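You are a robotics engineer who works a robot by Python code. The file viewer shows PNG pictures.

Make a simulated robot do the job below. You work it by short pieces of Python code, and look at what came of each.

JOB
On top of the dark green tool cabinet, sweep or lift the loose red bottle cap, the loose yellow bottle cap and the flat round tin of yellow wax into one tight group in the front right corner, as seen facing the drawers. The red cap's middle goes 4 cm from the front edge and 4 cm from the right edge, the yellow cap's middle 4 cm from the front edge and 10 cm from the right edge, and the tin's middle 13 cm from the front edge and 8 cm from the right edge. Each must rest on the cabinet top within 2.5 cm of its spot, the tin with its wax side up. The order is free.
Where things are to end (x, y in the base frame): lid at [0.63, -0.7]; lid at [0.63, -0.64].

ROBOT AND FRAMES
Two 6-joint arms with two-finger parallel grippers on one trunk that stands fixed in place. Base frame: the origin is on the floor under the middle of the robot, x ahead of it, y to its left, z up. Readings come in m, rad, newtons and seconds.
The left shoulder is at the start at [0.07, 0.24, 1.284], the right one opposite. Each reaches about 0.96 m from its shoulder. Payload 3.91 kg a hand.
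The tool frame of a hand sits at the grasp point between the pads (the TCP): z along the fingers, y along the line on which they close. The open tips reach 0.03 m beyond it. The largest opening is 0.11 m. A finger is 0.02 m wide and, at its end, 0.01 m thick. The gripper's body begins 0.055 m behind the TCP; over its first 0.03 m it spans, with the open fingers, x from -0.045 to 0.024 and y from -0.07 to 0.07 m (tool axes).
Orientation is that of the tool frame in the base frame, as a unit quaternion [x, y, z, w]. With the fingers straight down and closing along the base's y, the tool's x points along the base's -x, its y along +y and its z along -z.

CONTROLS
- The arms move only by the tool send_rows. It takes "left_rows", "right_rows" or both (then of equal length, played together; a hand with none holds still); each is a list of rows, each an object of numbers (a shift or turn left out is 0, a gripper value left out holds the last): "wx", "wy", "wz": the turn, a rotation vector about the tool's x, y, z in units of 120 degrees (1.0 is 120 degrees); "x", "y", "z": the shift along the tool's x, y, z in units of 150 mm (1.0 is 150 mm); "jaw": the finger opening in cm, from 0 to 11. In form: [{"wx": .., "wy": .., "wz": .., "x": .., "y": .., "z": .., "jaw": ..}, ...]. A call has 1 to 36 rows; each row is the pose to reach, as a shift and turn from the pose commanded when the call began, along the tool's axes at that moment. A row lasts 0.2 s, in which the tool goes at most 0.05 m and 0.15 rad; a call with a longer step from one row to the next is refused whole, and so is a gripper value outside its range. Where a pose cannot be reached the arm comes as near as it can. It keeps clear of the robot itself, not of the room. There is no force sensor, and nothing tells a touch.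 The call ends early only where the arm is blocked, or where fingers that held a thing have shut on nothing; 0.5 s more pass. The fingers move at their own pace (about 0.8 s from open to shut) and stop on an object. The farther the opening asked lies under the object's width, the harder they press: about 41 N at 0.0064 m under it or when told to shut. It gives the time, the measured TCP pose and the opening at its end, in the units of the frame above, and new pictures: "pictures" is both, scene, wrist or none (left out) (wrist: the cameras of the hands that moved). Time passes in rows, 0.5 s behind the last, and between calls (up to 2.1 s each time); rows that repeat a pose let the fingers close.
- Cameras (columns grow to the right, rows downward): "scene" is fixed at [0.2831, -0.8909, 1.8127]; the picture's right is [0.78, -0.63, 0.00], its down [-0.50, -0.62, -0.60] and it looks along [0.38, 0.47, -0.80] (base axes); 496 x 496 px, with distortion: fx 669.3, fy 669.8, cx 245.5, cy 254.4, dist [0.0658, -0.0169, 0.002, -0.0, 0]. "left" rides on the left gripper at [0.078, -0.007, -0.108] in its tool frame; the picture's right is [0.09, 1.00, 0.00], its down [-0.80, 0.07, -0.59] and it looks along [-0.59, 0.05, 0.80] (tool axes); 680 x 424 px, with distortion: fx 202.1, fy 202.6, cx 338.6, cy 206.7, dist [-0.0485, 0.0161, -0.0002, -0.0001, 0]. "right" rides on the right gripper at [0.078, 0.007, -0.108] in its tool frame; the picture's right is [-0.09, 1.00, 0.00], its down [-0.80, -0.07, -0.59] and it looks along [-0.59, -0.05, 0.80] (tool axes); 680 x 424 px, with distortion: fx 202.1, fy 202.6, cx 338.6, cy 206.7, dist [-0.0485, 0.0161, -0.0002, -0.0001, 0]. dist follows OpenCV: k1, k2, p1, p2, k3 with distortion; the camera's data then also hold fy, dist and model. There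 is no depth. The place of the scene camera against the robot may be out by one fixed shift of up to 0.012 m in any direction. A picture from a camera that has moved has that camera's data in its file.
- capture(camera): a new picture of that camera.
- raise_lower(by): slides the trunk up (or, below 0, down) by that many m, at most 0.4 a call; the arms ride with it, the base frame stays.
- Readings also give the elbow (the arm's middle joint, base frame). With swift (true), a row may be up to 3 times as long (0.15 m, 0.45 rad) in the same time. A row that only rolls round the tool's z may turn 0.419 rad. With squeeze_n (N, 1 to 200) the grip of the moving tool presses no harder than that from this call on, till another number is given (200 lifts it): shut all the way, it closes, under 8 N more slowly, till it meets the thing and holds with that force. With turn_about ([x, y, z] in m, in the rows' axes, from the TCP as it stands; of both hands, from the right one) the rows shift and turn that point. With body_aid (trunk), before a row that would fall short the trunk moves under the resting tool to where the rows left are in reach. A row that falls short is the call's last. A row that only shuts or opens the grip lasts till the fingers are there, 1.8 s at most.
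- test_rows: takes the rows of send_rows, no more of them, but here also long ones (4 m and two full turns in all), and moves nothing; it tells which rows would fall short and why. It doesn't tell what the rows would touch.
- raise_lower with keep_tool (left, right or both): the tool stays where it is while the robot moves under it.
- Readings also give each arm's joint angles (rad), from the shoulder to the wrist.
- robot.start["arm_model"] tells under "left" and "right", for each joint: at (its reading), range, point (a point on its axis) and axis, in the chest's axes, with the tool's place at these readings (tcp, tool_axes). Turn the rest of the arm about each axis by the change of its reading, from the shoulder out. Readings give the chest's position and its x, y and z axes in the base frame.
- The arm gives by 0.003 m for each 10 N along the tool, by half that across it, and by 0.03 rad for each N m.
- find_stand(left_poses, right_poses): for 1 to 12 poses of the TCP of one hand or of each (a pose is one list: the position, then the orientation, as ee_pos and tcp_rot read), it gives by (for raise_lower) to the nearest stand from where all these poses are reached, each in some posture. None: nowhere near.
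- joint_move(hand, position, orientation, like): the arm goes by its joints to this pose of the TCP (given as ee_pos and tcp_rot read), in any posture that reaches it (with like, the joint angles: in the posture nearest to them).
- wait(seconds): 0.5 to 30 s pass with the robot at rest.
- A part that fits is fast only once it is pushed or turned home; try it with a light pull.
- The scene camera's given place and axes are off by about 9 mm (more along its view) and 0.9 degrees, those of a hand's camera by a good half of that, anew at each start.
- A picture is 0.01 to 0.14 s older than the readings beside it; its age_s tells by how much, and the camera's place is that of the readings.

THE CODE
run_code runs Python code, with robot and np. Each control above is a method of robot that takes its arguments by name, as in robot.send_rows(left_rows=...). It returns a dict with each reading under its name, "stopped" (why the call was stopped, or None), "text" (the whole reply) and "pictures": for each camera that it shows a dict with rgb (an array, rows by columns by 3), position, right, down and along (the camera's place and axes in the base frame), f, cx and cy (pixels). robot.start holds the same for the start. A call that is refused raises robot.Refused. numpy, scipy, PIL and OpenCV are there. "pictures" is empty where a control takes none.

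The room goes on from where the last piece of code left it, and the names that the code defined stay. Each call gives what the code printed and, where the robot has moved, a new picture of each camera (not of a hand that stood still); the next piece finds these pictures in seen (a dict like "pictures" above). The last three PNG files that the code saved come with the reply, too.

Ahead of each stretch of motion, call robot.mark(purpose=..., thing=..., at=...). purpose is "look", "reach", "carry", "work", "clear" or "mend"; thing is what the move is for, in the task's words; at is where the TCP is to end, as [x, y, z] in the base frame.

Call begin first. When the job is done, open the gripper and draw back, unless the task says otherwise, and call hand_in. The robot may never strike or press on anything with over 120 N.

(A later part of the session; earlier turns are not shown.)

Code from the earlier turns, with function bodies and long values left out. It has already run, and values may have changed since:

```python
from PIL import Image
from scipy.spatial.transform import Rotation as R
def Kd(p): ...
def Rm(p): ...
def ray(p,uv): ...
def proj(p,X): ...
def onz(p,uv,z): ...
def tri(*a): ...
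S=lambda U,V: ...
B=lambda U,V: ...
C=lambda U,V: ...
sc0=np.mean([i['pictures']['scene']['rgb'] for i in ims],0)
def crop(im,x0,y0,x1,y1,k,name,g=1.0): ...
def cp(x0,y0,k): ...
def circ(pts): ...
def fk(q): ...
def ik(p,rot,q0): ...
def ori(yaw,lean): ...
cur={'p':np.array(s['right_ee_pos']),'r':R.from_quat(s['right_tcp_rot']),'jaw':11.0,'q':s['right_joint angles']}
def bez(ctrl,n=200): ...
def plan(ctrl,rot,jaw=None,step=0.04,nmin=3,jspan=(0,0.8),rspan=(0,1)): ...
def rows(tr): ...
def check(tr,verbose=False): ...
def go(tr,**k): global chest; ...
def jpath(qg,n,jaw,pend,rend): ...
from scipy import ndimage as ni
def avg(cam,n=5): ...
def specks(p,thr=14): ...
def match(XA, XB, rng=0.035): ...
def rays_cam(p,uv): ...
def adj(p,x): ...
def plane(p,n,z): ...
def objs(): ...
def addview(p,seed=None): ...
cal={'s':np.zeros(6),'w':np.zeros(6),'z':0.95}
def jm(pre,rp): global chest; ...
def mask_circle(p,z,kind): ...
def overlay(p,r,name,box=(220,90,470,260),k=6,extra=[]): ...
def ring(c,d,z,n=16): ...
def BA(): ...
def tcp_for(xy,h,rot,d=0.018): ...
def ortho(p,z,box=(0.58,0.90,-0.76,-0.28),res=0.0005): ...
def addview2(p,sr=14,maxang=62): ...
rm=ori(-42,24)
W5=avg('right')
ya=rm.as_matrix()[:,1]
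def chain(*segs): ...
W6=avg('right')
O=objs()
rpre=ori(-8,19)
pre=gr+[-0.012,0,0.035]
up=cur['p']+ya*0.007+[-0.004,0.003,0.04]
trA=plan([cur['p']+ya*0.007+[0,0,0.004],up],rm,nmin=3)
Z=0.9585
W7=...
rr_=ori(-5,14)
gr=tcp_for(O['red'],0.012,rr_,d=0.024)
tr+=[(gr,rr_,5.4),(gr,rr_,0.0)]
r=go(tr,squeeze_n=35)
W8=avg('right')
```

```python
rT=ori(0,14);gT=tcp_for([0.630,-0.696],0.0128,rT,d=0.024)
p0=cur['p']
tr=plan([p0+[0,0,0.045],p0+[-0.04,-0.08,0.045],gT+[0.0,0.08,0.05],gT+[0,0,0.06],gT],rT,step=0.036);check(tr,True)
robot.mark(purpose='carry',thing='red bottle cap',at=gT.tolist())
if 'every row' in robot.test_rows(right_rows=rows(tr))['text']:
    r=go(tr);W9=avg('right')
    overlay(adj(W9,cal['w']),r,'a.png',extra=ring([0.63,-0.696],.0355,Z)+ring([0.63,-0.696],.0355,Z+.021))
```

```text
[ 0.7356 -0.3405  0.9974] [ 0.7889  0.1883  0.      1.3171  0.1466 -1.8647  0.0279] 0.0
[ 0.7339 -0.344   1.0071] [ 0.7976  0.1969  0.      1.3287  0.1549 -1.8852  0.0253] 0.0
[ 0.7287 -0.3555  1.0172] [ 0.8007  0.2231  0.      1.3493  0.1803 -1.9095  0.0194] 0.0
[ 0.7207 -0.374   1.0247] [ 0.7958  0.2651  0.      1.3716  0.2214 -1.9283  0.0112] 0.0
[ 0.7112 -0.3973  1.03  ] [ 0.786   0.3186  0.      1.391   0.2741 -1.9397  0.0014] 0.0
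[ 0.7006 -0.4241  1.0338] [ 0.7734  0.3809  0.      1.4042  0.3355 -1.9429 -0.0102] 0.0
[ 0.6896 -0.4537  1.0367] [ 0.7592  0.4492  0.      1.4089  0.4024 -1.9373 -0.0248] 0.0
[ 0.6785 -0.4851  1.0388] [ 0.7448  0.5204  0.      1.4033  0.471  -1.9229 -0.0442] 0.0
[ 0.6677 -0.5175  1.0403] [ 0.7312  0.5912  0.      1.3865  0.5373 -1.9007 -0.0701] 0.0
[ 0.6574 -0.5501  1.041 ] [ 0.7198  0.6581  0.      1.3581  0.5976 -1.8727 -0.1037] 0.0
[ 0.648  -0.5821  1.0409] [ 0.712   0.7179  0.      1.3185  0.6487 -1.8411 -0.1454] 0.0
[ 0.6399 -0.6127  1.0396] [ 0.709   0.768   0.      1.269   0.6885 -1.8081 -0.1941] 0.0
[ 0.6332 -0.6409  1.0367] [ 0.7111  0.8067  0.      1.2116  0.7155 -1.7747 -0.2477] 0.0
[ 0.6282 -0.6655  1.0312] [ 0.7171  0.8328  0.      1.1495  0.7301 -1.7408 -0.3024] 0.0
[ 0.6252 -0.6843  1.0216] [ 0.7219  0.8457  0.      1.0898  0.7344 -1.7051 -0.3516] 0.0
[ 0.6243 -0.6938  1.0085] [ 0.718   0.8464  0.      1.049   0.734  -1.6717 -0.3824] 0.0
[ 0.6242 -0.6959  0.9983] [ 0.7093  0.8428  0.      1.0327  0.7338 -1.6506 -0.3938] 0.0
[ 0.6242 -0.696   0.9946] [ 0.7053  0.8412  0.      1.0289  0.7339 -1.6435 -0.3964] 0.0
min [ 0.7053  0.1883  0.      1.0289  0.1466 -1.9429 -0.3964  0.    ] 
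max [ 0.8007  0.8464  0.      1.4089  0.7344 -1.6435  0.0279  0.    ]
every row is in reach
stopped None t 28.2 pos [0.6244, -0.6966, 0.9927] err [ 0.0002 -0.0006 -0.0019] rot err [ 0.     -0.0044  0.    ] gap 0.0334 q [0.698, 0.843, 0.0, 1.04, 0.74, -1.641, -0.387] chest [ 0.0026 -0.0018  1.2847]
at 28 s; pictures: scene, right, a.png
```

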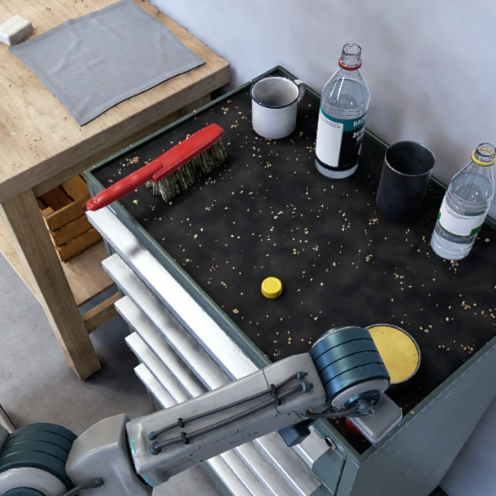

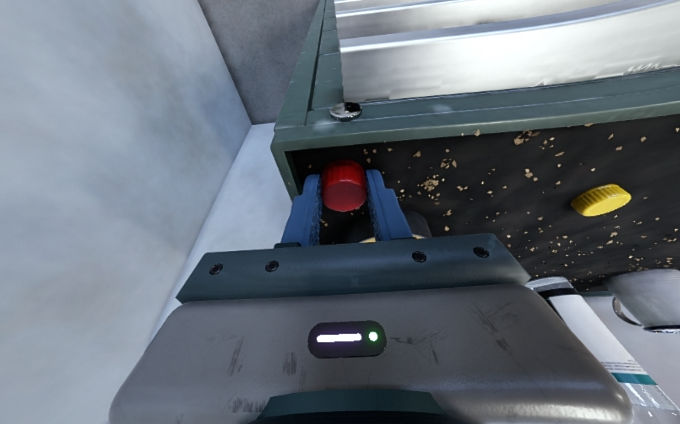

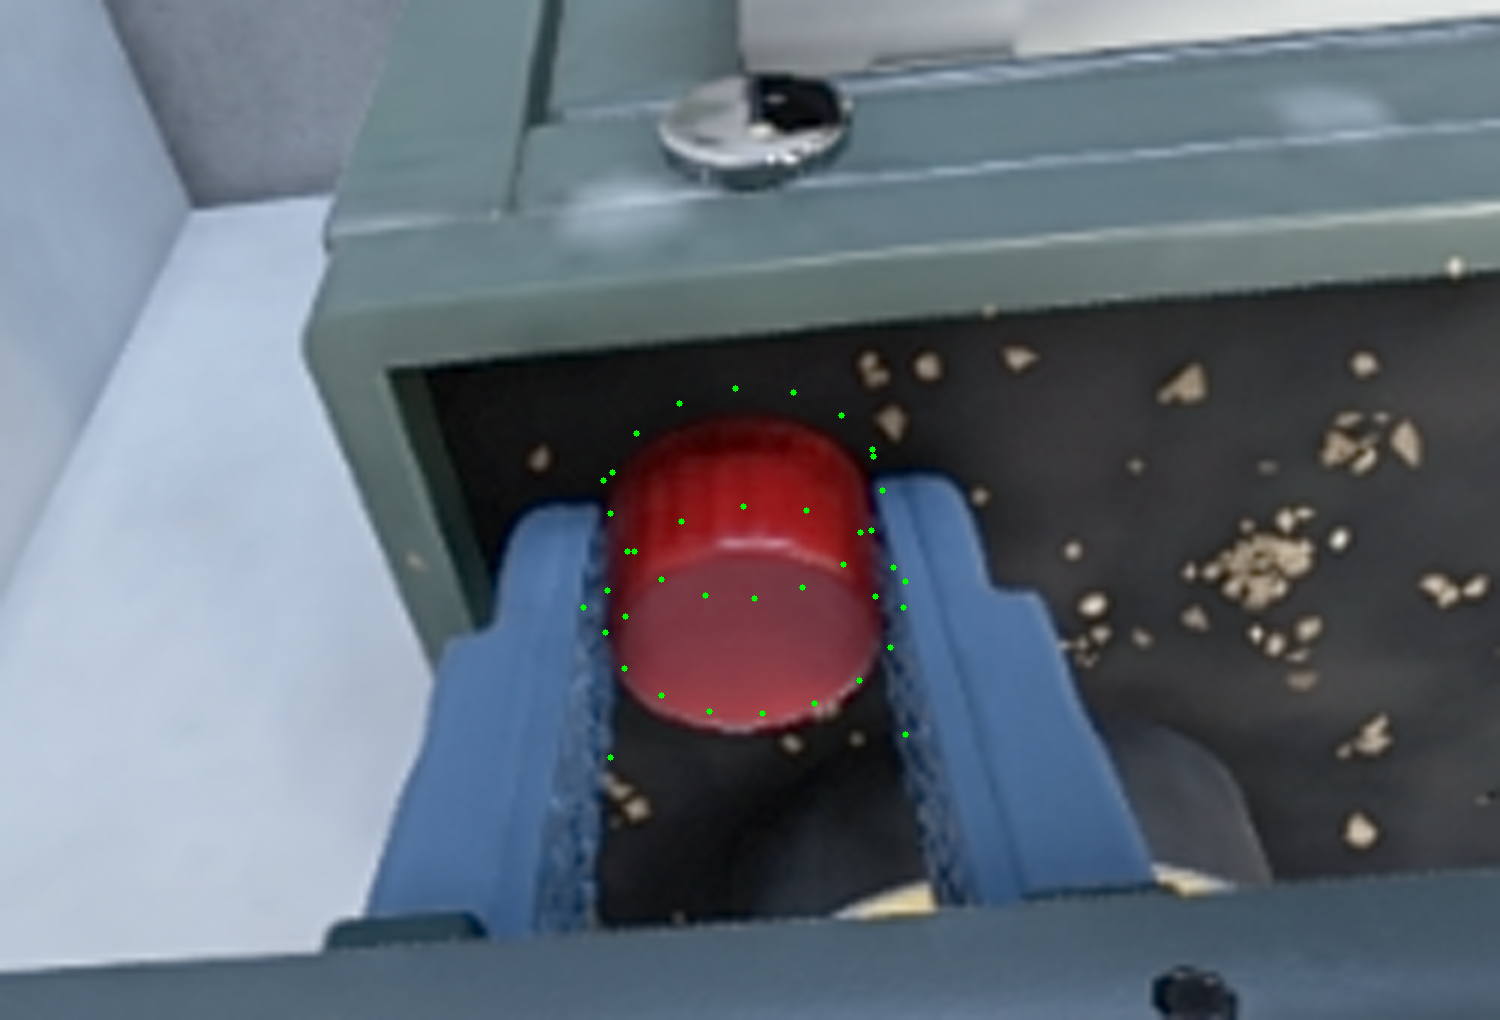

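```python
upR=gT+[-0.003,0.001,0.032]
robot.mark(purpose='clear',thing='red bottle cap',at=upR.tolist())
cur['jaw']=4.2
tr=[(gT,rT,4.2)]+plan([upR],rT,nmin=3)
r=go(tr)
ry=ori(-3,10);gy=tcp_for(O['yel'],0.0095,ry,d=0.024);prey=gy+[-0.006,0,0.026];rpy=ori(-3,14)
tr=plan([upR+[0,0.02,0.02],prey+[-0.005,-0.025,0.02],prey],rpy,jaw=5.2);check(tr)
if r['stopped'] is None and r['right_finger_gap']>0.039:
    robot.mark(purpose='reach',thing='yellow bottle cap',at=gy.tolist())
    r=go(tr);W10=avg('right')
    for p in (W7,W8,W10): addview2(p)
    BA();O=objs();print(cal['e'])
    overlay(adj(W10,cal['w']),r,'a.png',extra=ring(O['yel'],.032,cal['z'])+ring(O['yel'],.032,cal['z']+.0125))
```

```text
stopped None t 29.9 pos [0.6221, -0.6951, 1.0245] err [ 0.0009 -0.0001 -0.0021] rot err [ 0.     -0.0044  0.    ] gap 0.0425 q [0.724, 0.864, 0.0, 1.082, 0.75, -1.703, -0.368] chest [ 0.0025 -0.0017  1.2848]
min [ 0.6897  0.4796  0.      1.0921  0.4452 -1.9156 -0.3582  0.    ] 
max [ 0.7284  0.8549  0.      1.4574  0.7411 -1.7162 -0.0097  0.    ]
every row is in reach
stopped None t 32.8 pos [0.6727, -0.4595, 1.0157] err [ 0.0014  0.0014 -0.0019] rot err [-0.0032 -0.0043 -0.0044] gap 0.0525 q [0.684, 0.483, 0.0, 1.471, 0.449, -1.915, -0.002] chest [ 0.0029 -0.0001  1.2839]
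matches 48 59
matches 42 46
matches 88 94
s [ 0.0058 -0.007  -0.0017  0.0009 -0.0073  0.0142] w [-0.0038 -0.001   0.0009  0.0039  0.0024  0.006 ] z 0.9594 +- 0.001 tip [0.0291 0.0099 0.0106] rms 0.3462214475037352
red [ 0.7412 -0.3409] 0.0355
yel [ 0.6812 -0.4611] 0.0323
tin [ 0.7672 -0.5611] 0.0949
corners [array([ 0.5905, -0.0656,  0.9694]), array([ 0.5896, -0.7391,  0.9694]), array([ 1.0435, -0.066 ,  0.9694]), array([ 0.8607, -0.7401,  0.9694])]
[[ 0.0002  0.0002  0.0005 -0.0008  0.001  -0.0024]
 [ 0.0005  0.0003 -0.0007 -0.0007  0.0003  0.0024]
 [-0.0004 -0.0015  0.0003  0.0006 -0.0002  0.0005]
 [-0.      0.0002  0.0002 -0.0008 -0.0002  0.0015]
 [-0.0007  0.0002 -0.0008  0.0002 -0.0007 -0.0004]
 [ 0.0006  0.0008  0.0006 -0.0012  0.0008  0.0005]
 [ 0.0002 -0.     -0.0004  0.0002  0.     -0.0002]
 [ 0.0001  0.0002 -0.0001  0.0009  0.0004 -0.0006]
 [ 0.0003 -0.0005 -0.0001  0.0009  0.0003 -0.0007]
 [-0.0007  0.0005  0.0004  0.0005 -0.0011 -0.0002]]
at 33 s; pictures: scene, right, a.png
```

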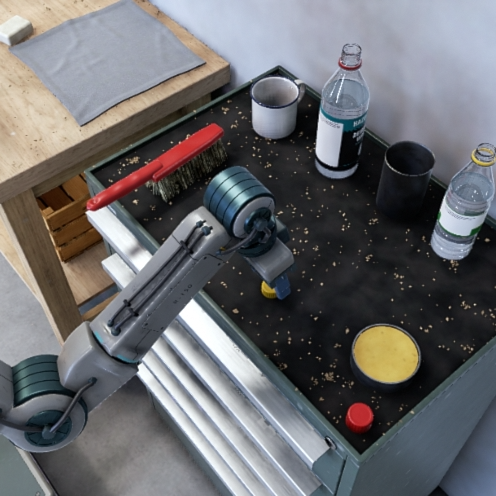

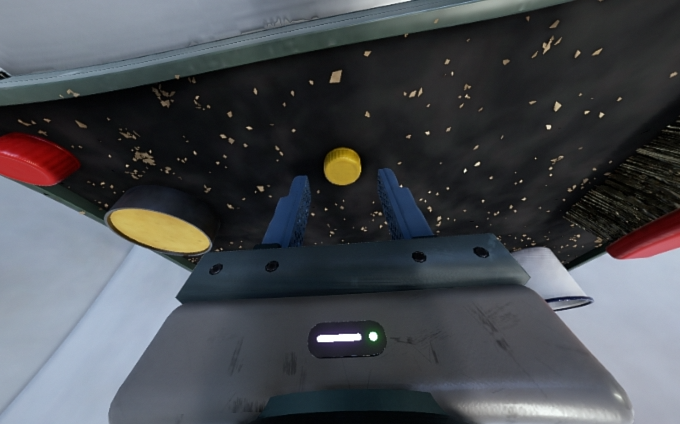

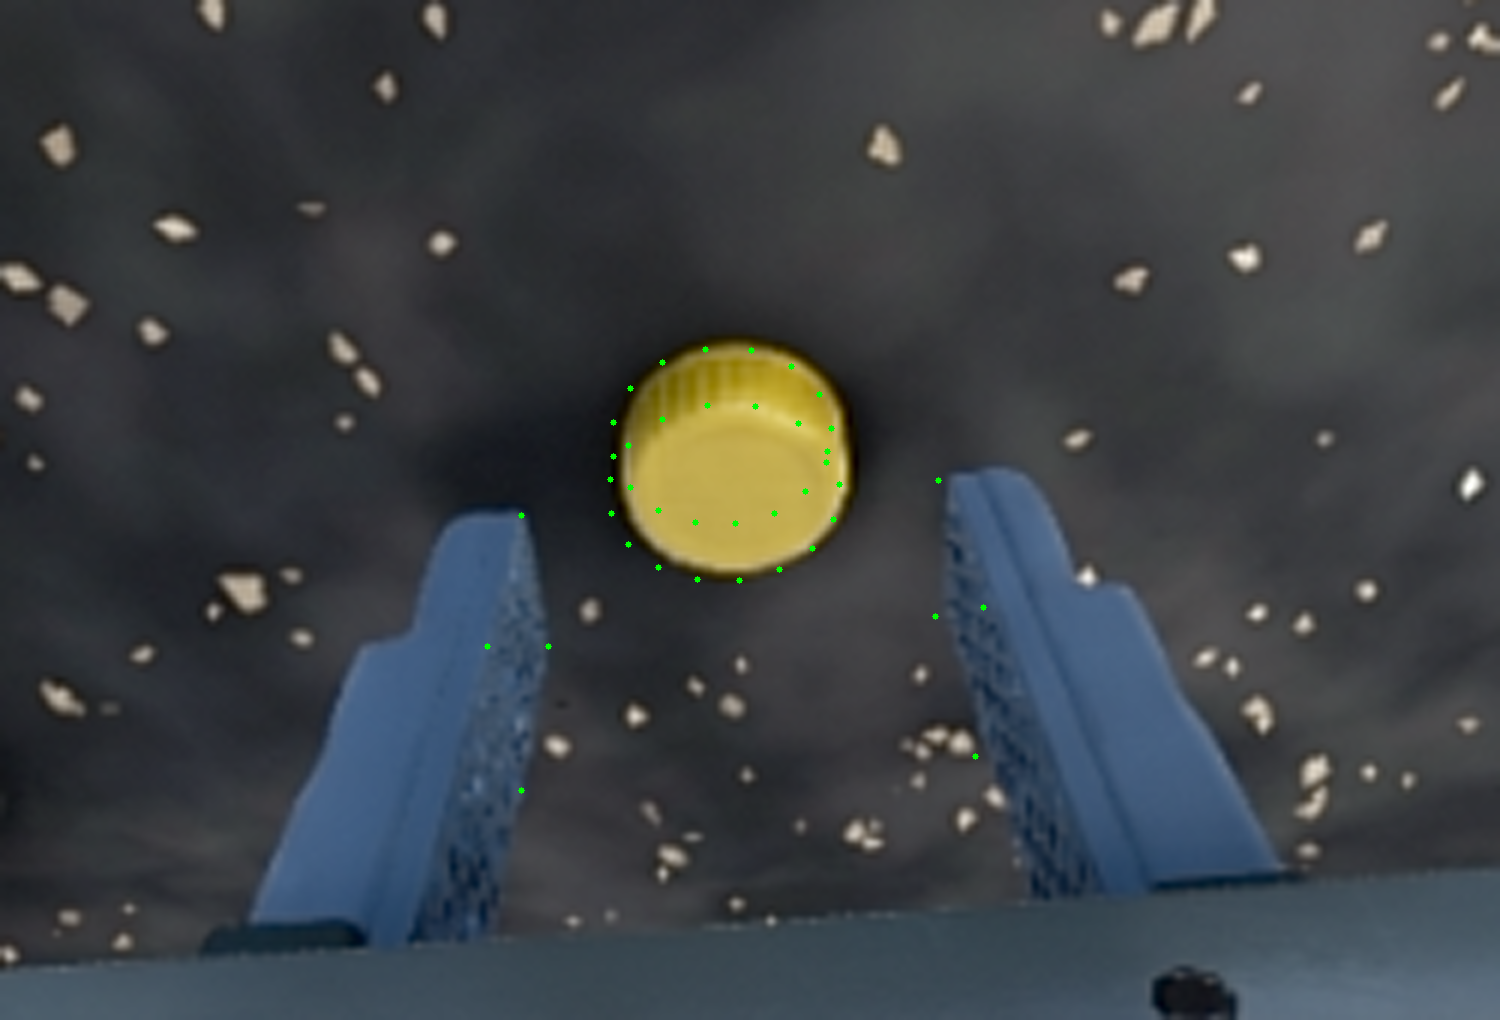

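```python
gy=tcp_for(O['yel']+[-0.001,0],0.0107,ry,d=0.024);print(gy)
tr=plan([gy],ry,jaw=4.8,nmin=4);tr+=[(gy,ry,4.8),(gy,ry,0.0)];check(tr)
r=go(tr,squeeze_n=35);W11=avg('right')
overlay(adj(W11,cal['w']),r,'a.png',extra=ring(O['yel'],.032,cal['z'])+ring(O['yel'],.032,cal['z']+.0125))
```

```text
[ 0.676  -0.4608  0.9928]
min [ 0.6922  0.4535  0.      1.372   0.4048 -1.9184 -0.0445  0.    ] 
max [ 0.7039  0.4785  0.      1.4444  0.4418 -1.9155 -0.0157  0.    ]
every row is in reach
stopped None t 35.1 pos [0.6764, -0.4608, 0.9925] err [ 0.0004  0.     -0.0003] rot err [-0.0033  0.0004 -0.0021] gap 0.0306 q [0.702, 0.454, 0.0, 1.381, 0.405, -1.923, -0.04] chest [0.0029 0.     1.2839]
at 35 s; pictures: scene, right, a.png
```

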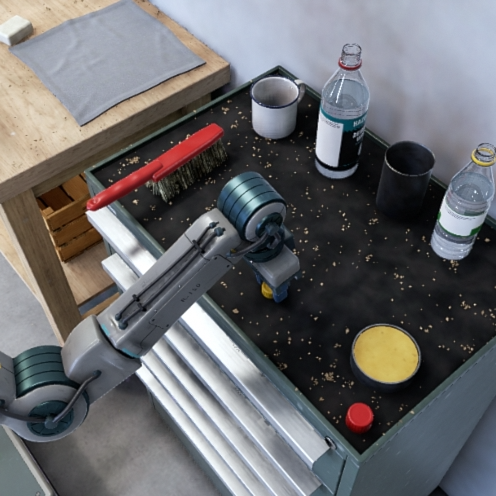

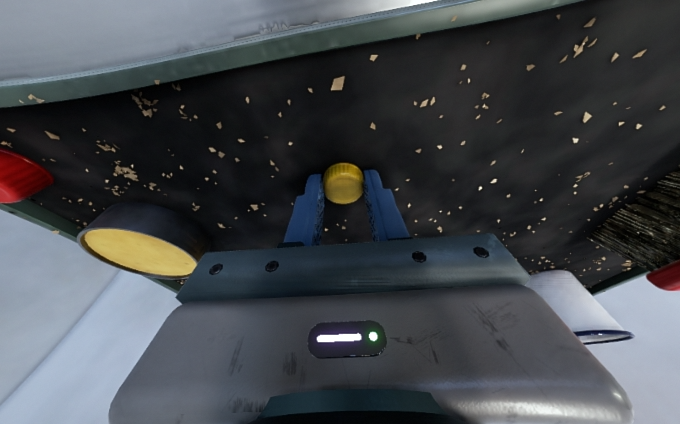

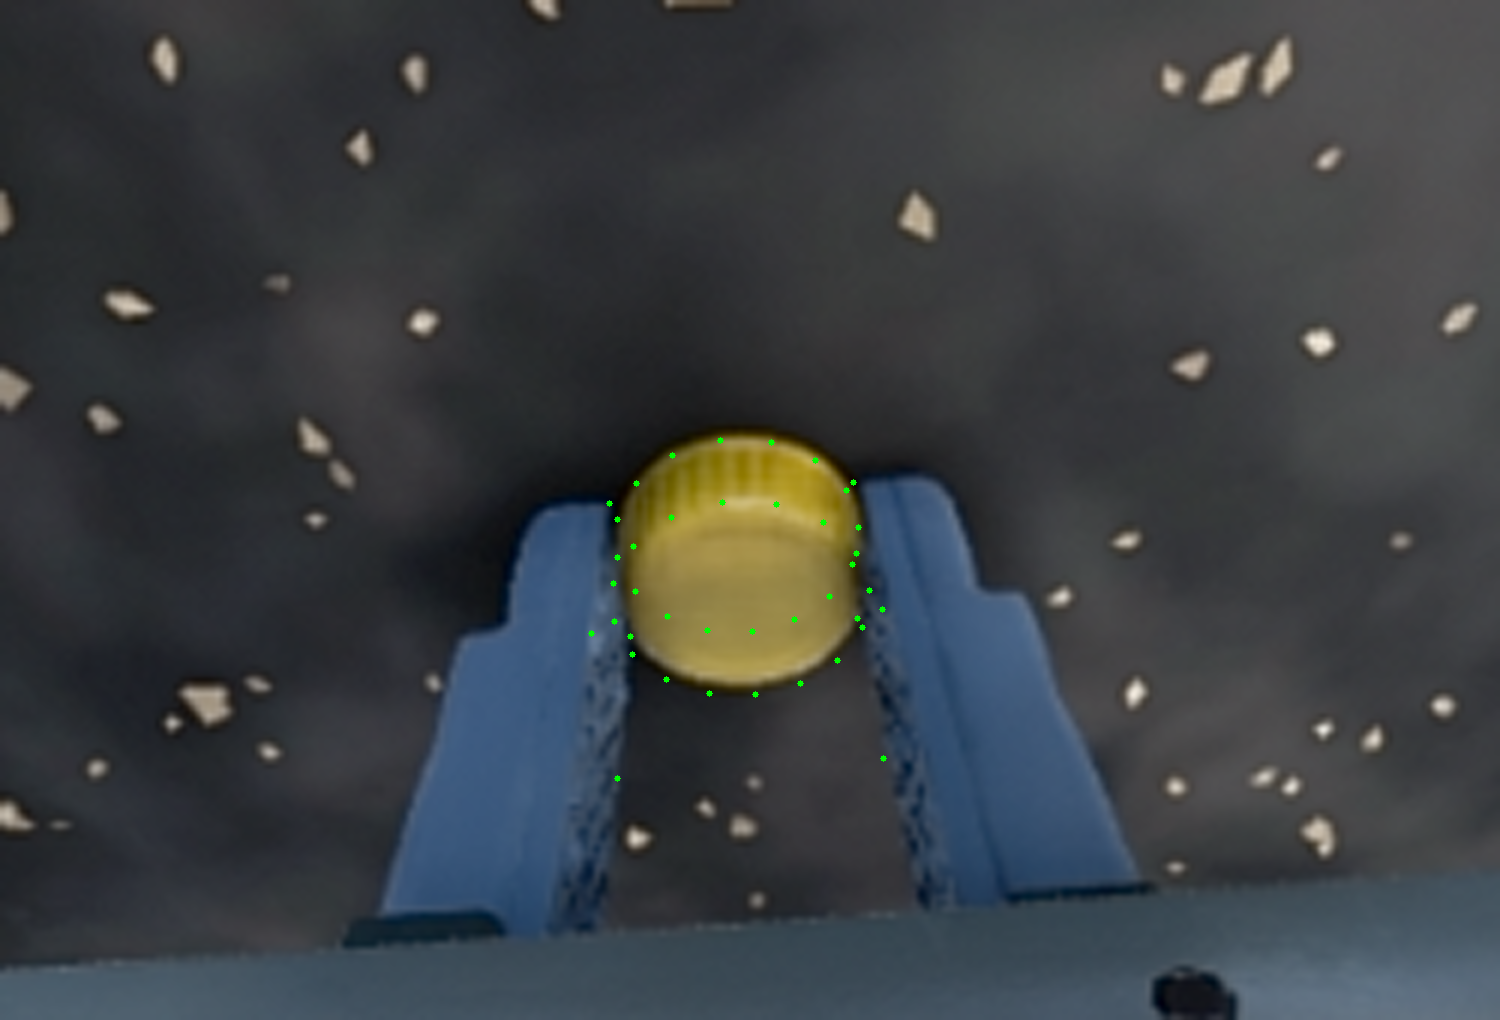

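```python
rY=ori(0,10);gY=tcp_for([0.629,-0.638],0.0117,rY,d=0.024)
p0=cur['p']
tr=plan([p0+[0,0,0.025],p0+[-0.03,-0.06,0.03],gY+[0,0.0,0.045],gY],rY,step=0.032);check(tr)
robot.mark(purpose='carry',thing='yellow bottle cap',at=gY.tolist())
if 'every row' in robot.test_rows(right_rows=rows(tr))['text']:
    r=go(tr);W12=avg('right')
    overlay(adj(W12,cal['w']),r,'a.png',extra=ring([0.63,-0.638],.032,cal['z'])+ring([0.63,-0.638],.032,cal['z']+.0125))
```

```text
min [ 0.6717  0.4581  0.      1.1714  0.4093 -1.9431 -0.2822  0.    ] 
max [ 0.7148  0.7782  0.      1.3837  0.6797 -1.7671 -0.0452  0.    ]
every row is in reach
stopped None t 37.6 pos [0.6243, -0.6377, 0.992] err [-0.0005  0.0003 -0.0018] rot err [-0.0015  0.0003 -0.0062] gap 0.0305 q [0.661, 0.782, 0.0, 1.185, 0.688, -1.768, -0.269] chest [ 0.0026 -0.0003  1.284 ]
at 38 s; pictures: scene, right, a.png
```

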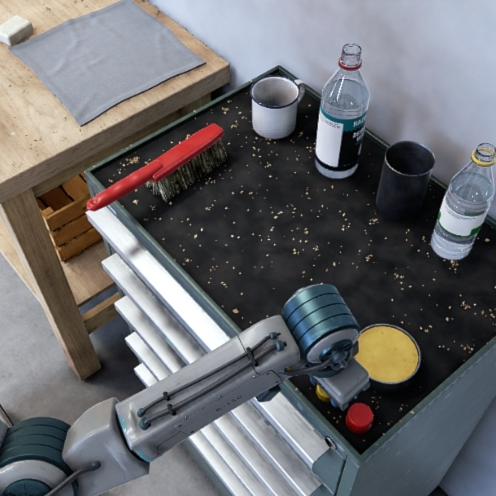

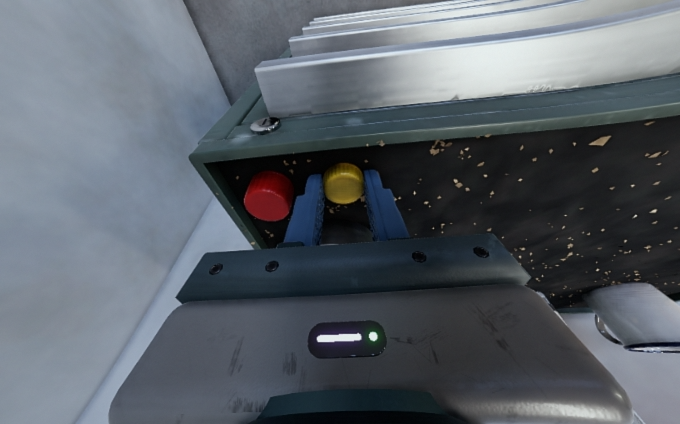

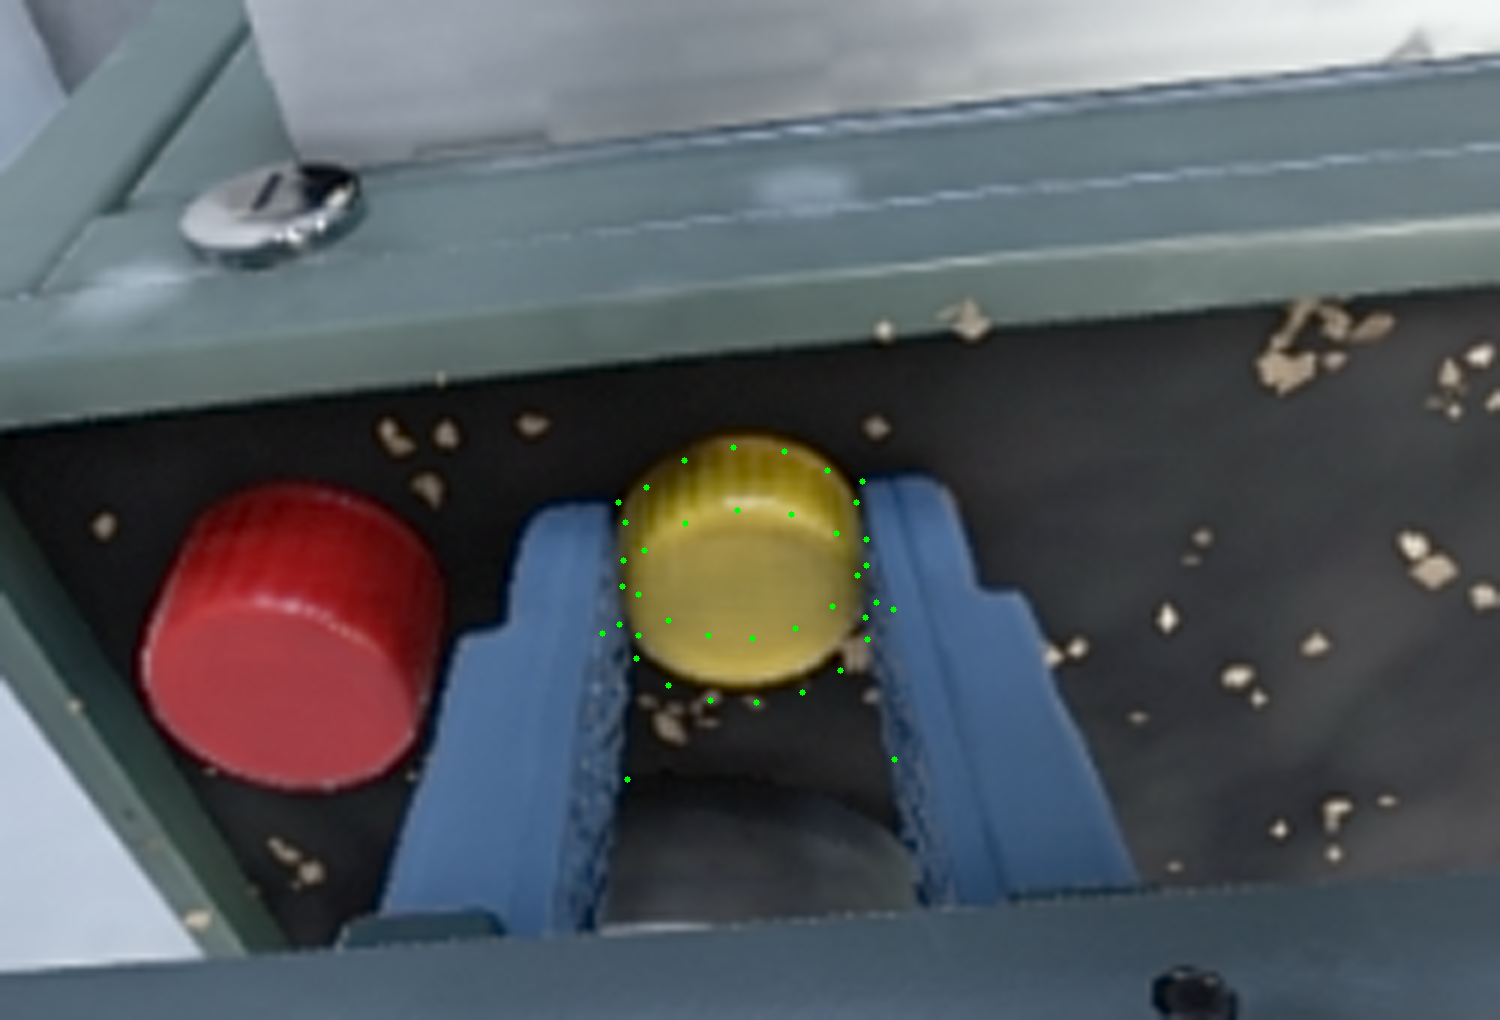

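```python
end=np.array([0.565,-0.59,1.12]);cur['jaw']=4.0
tr=[(gY,rY,4.0)]+plan([gY+[-0.005,0,0.08],end],ori(0,22),jaw=11,step=0.035,jspan=(0.5,1),rspan=(0.15,1));check(tr)
robot.mark(purpose='clear',thing='yellow bottle cap',at=end.tolist())
if 'every row' in robot.test_rows(right_rows=rows(tr))['text']:
    r=go(tr)
    SE=adj(avg('scene'),cal['s']);WE=adj(avg('right'),cal['w'])
    ex=ring([0.63,-0.70],.0355,cal['z']+.021)+ring([0.63,-0.64],.032,cal['z']+.0125)+ring([0.72,-0.66],.094,cal['z']+.028)
    overlay(SE,r,'a.png',box=(290,310,440,470),k=7,extra=ex)
    print('tin',mask_circle(SE,cal['z']+.025,[0.72,-0.66]),mask_circle(WE,cal['z']+.025,[0.72,-0.66]))
    print('yellow',mask_circle(SE,cal['z']+.006,[0.63,-0.64]),mask_circle(WE,cal['z']+.006,[0.63,-0.64]))
    im=SE['rgb'];m=(im[...,0]>2*im[...,1])&(im[...,0]>60);m[:380]=0;m[:,:335]=0;v,u=ni.center_of_mass(m);print('red',onz(SE,(u,v),cal['z']+.0105))
    Image.fromarray(np.clip(np.abs(SE['rgb']-sc0)*3,0,255).astype(np.uint8)).resize((992,992)).save('b.png')
```

```text
min [ 0.4847  0.7757  0.      1.171   0.6786 -1.8236 -0.2822  0.    ] 
max [ 0.6886  1.0801  0.      1.6624  1.0905 -1.7137  0.0811  0.    ]
every row is in reach
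stopped None t 40.3 pos [0.5646, -0.5892, 1.1189] err [-0.0004  0.0008 -0.0011] rot err [ 0.0008 -0.0002 -0.0039] gap 0.1103 q [0.475, 1.089, 0.0, 1.676, 1.096, -1.707, 0.096] chest [ 0.0028 -0.0005  1.284 ]
tin (array([ 0.7222, -0.6565]), np.float64(0.08772460950093604)) (array([ 0.7244, -0.6572]), np.float64(0.08713031436652995))
yellow (array([ 0.6295, -0.6381]), np.float64(0.03517132703325877)) (array([ 0.6313, -0.6381]), np.float64(0.03765093467910775))
red [ 0.6328 -0.6952  0.9699]
at 40 s; pictures: scene, right, a.png, b.png
```

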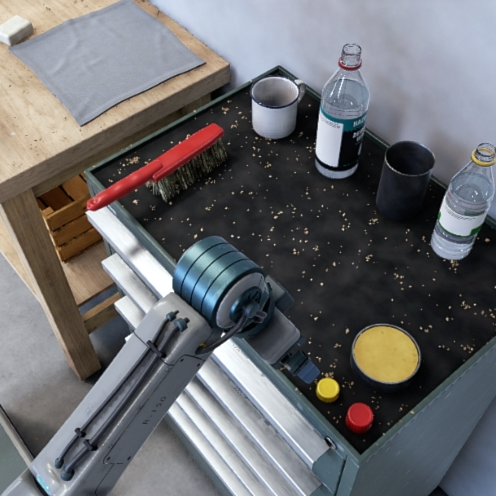

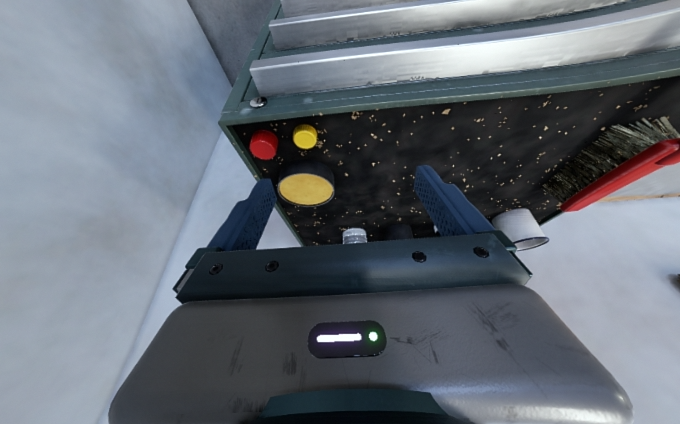

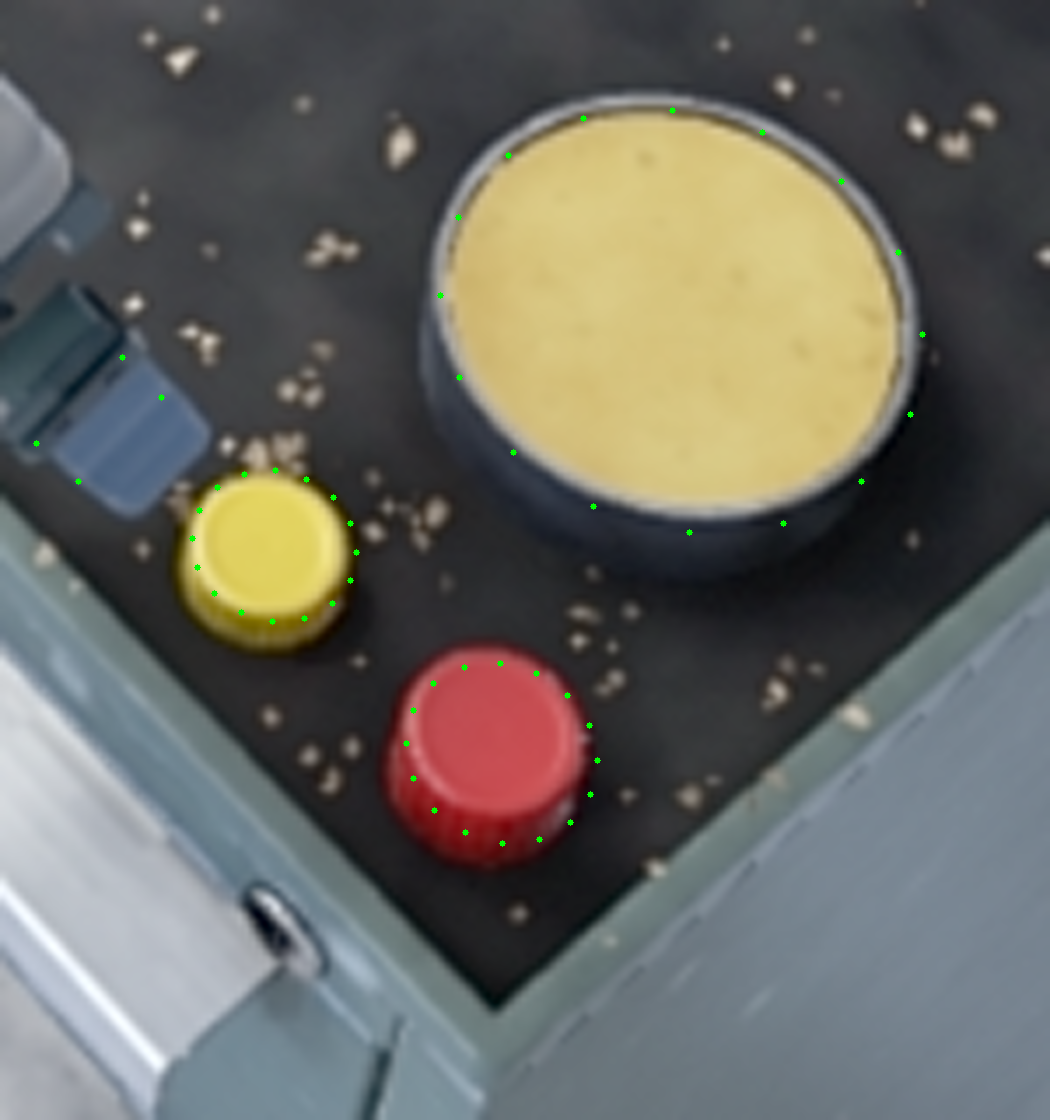

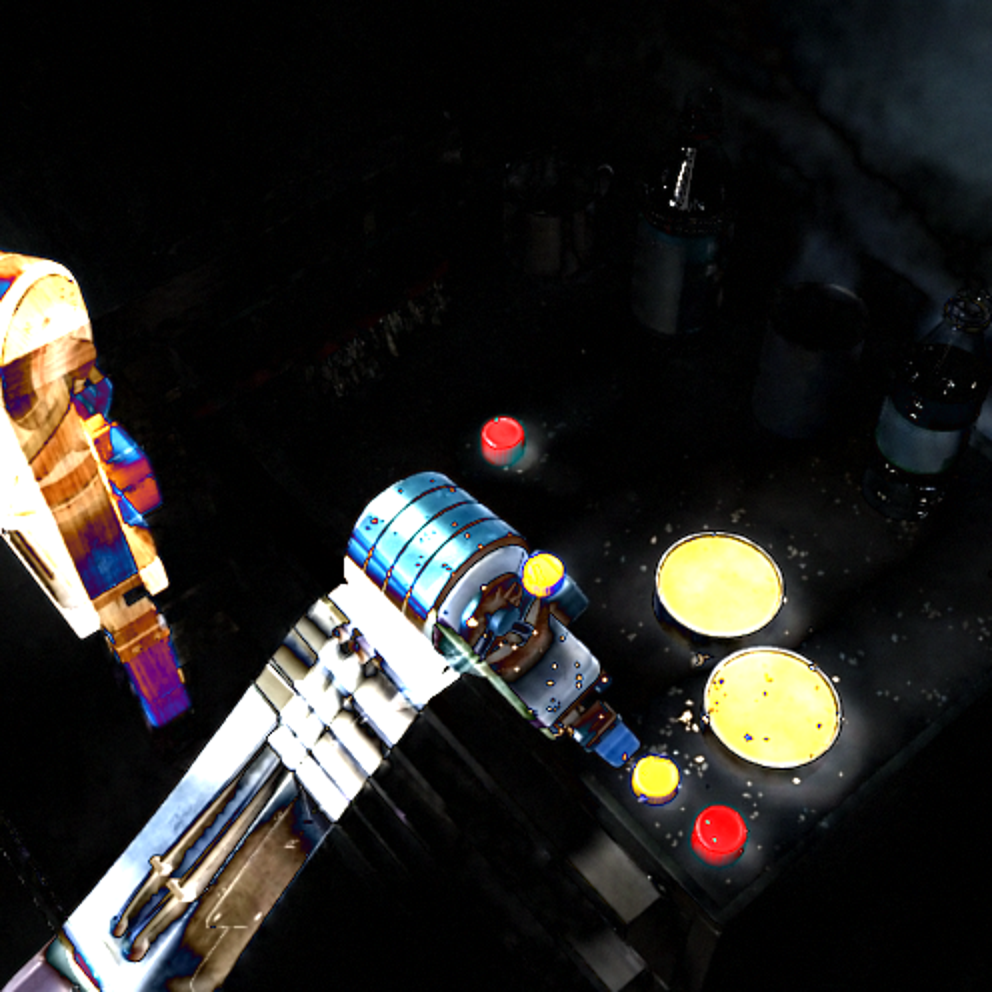

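Request:
hand_in()

```text
Handed in.
```

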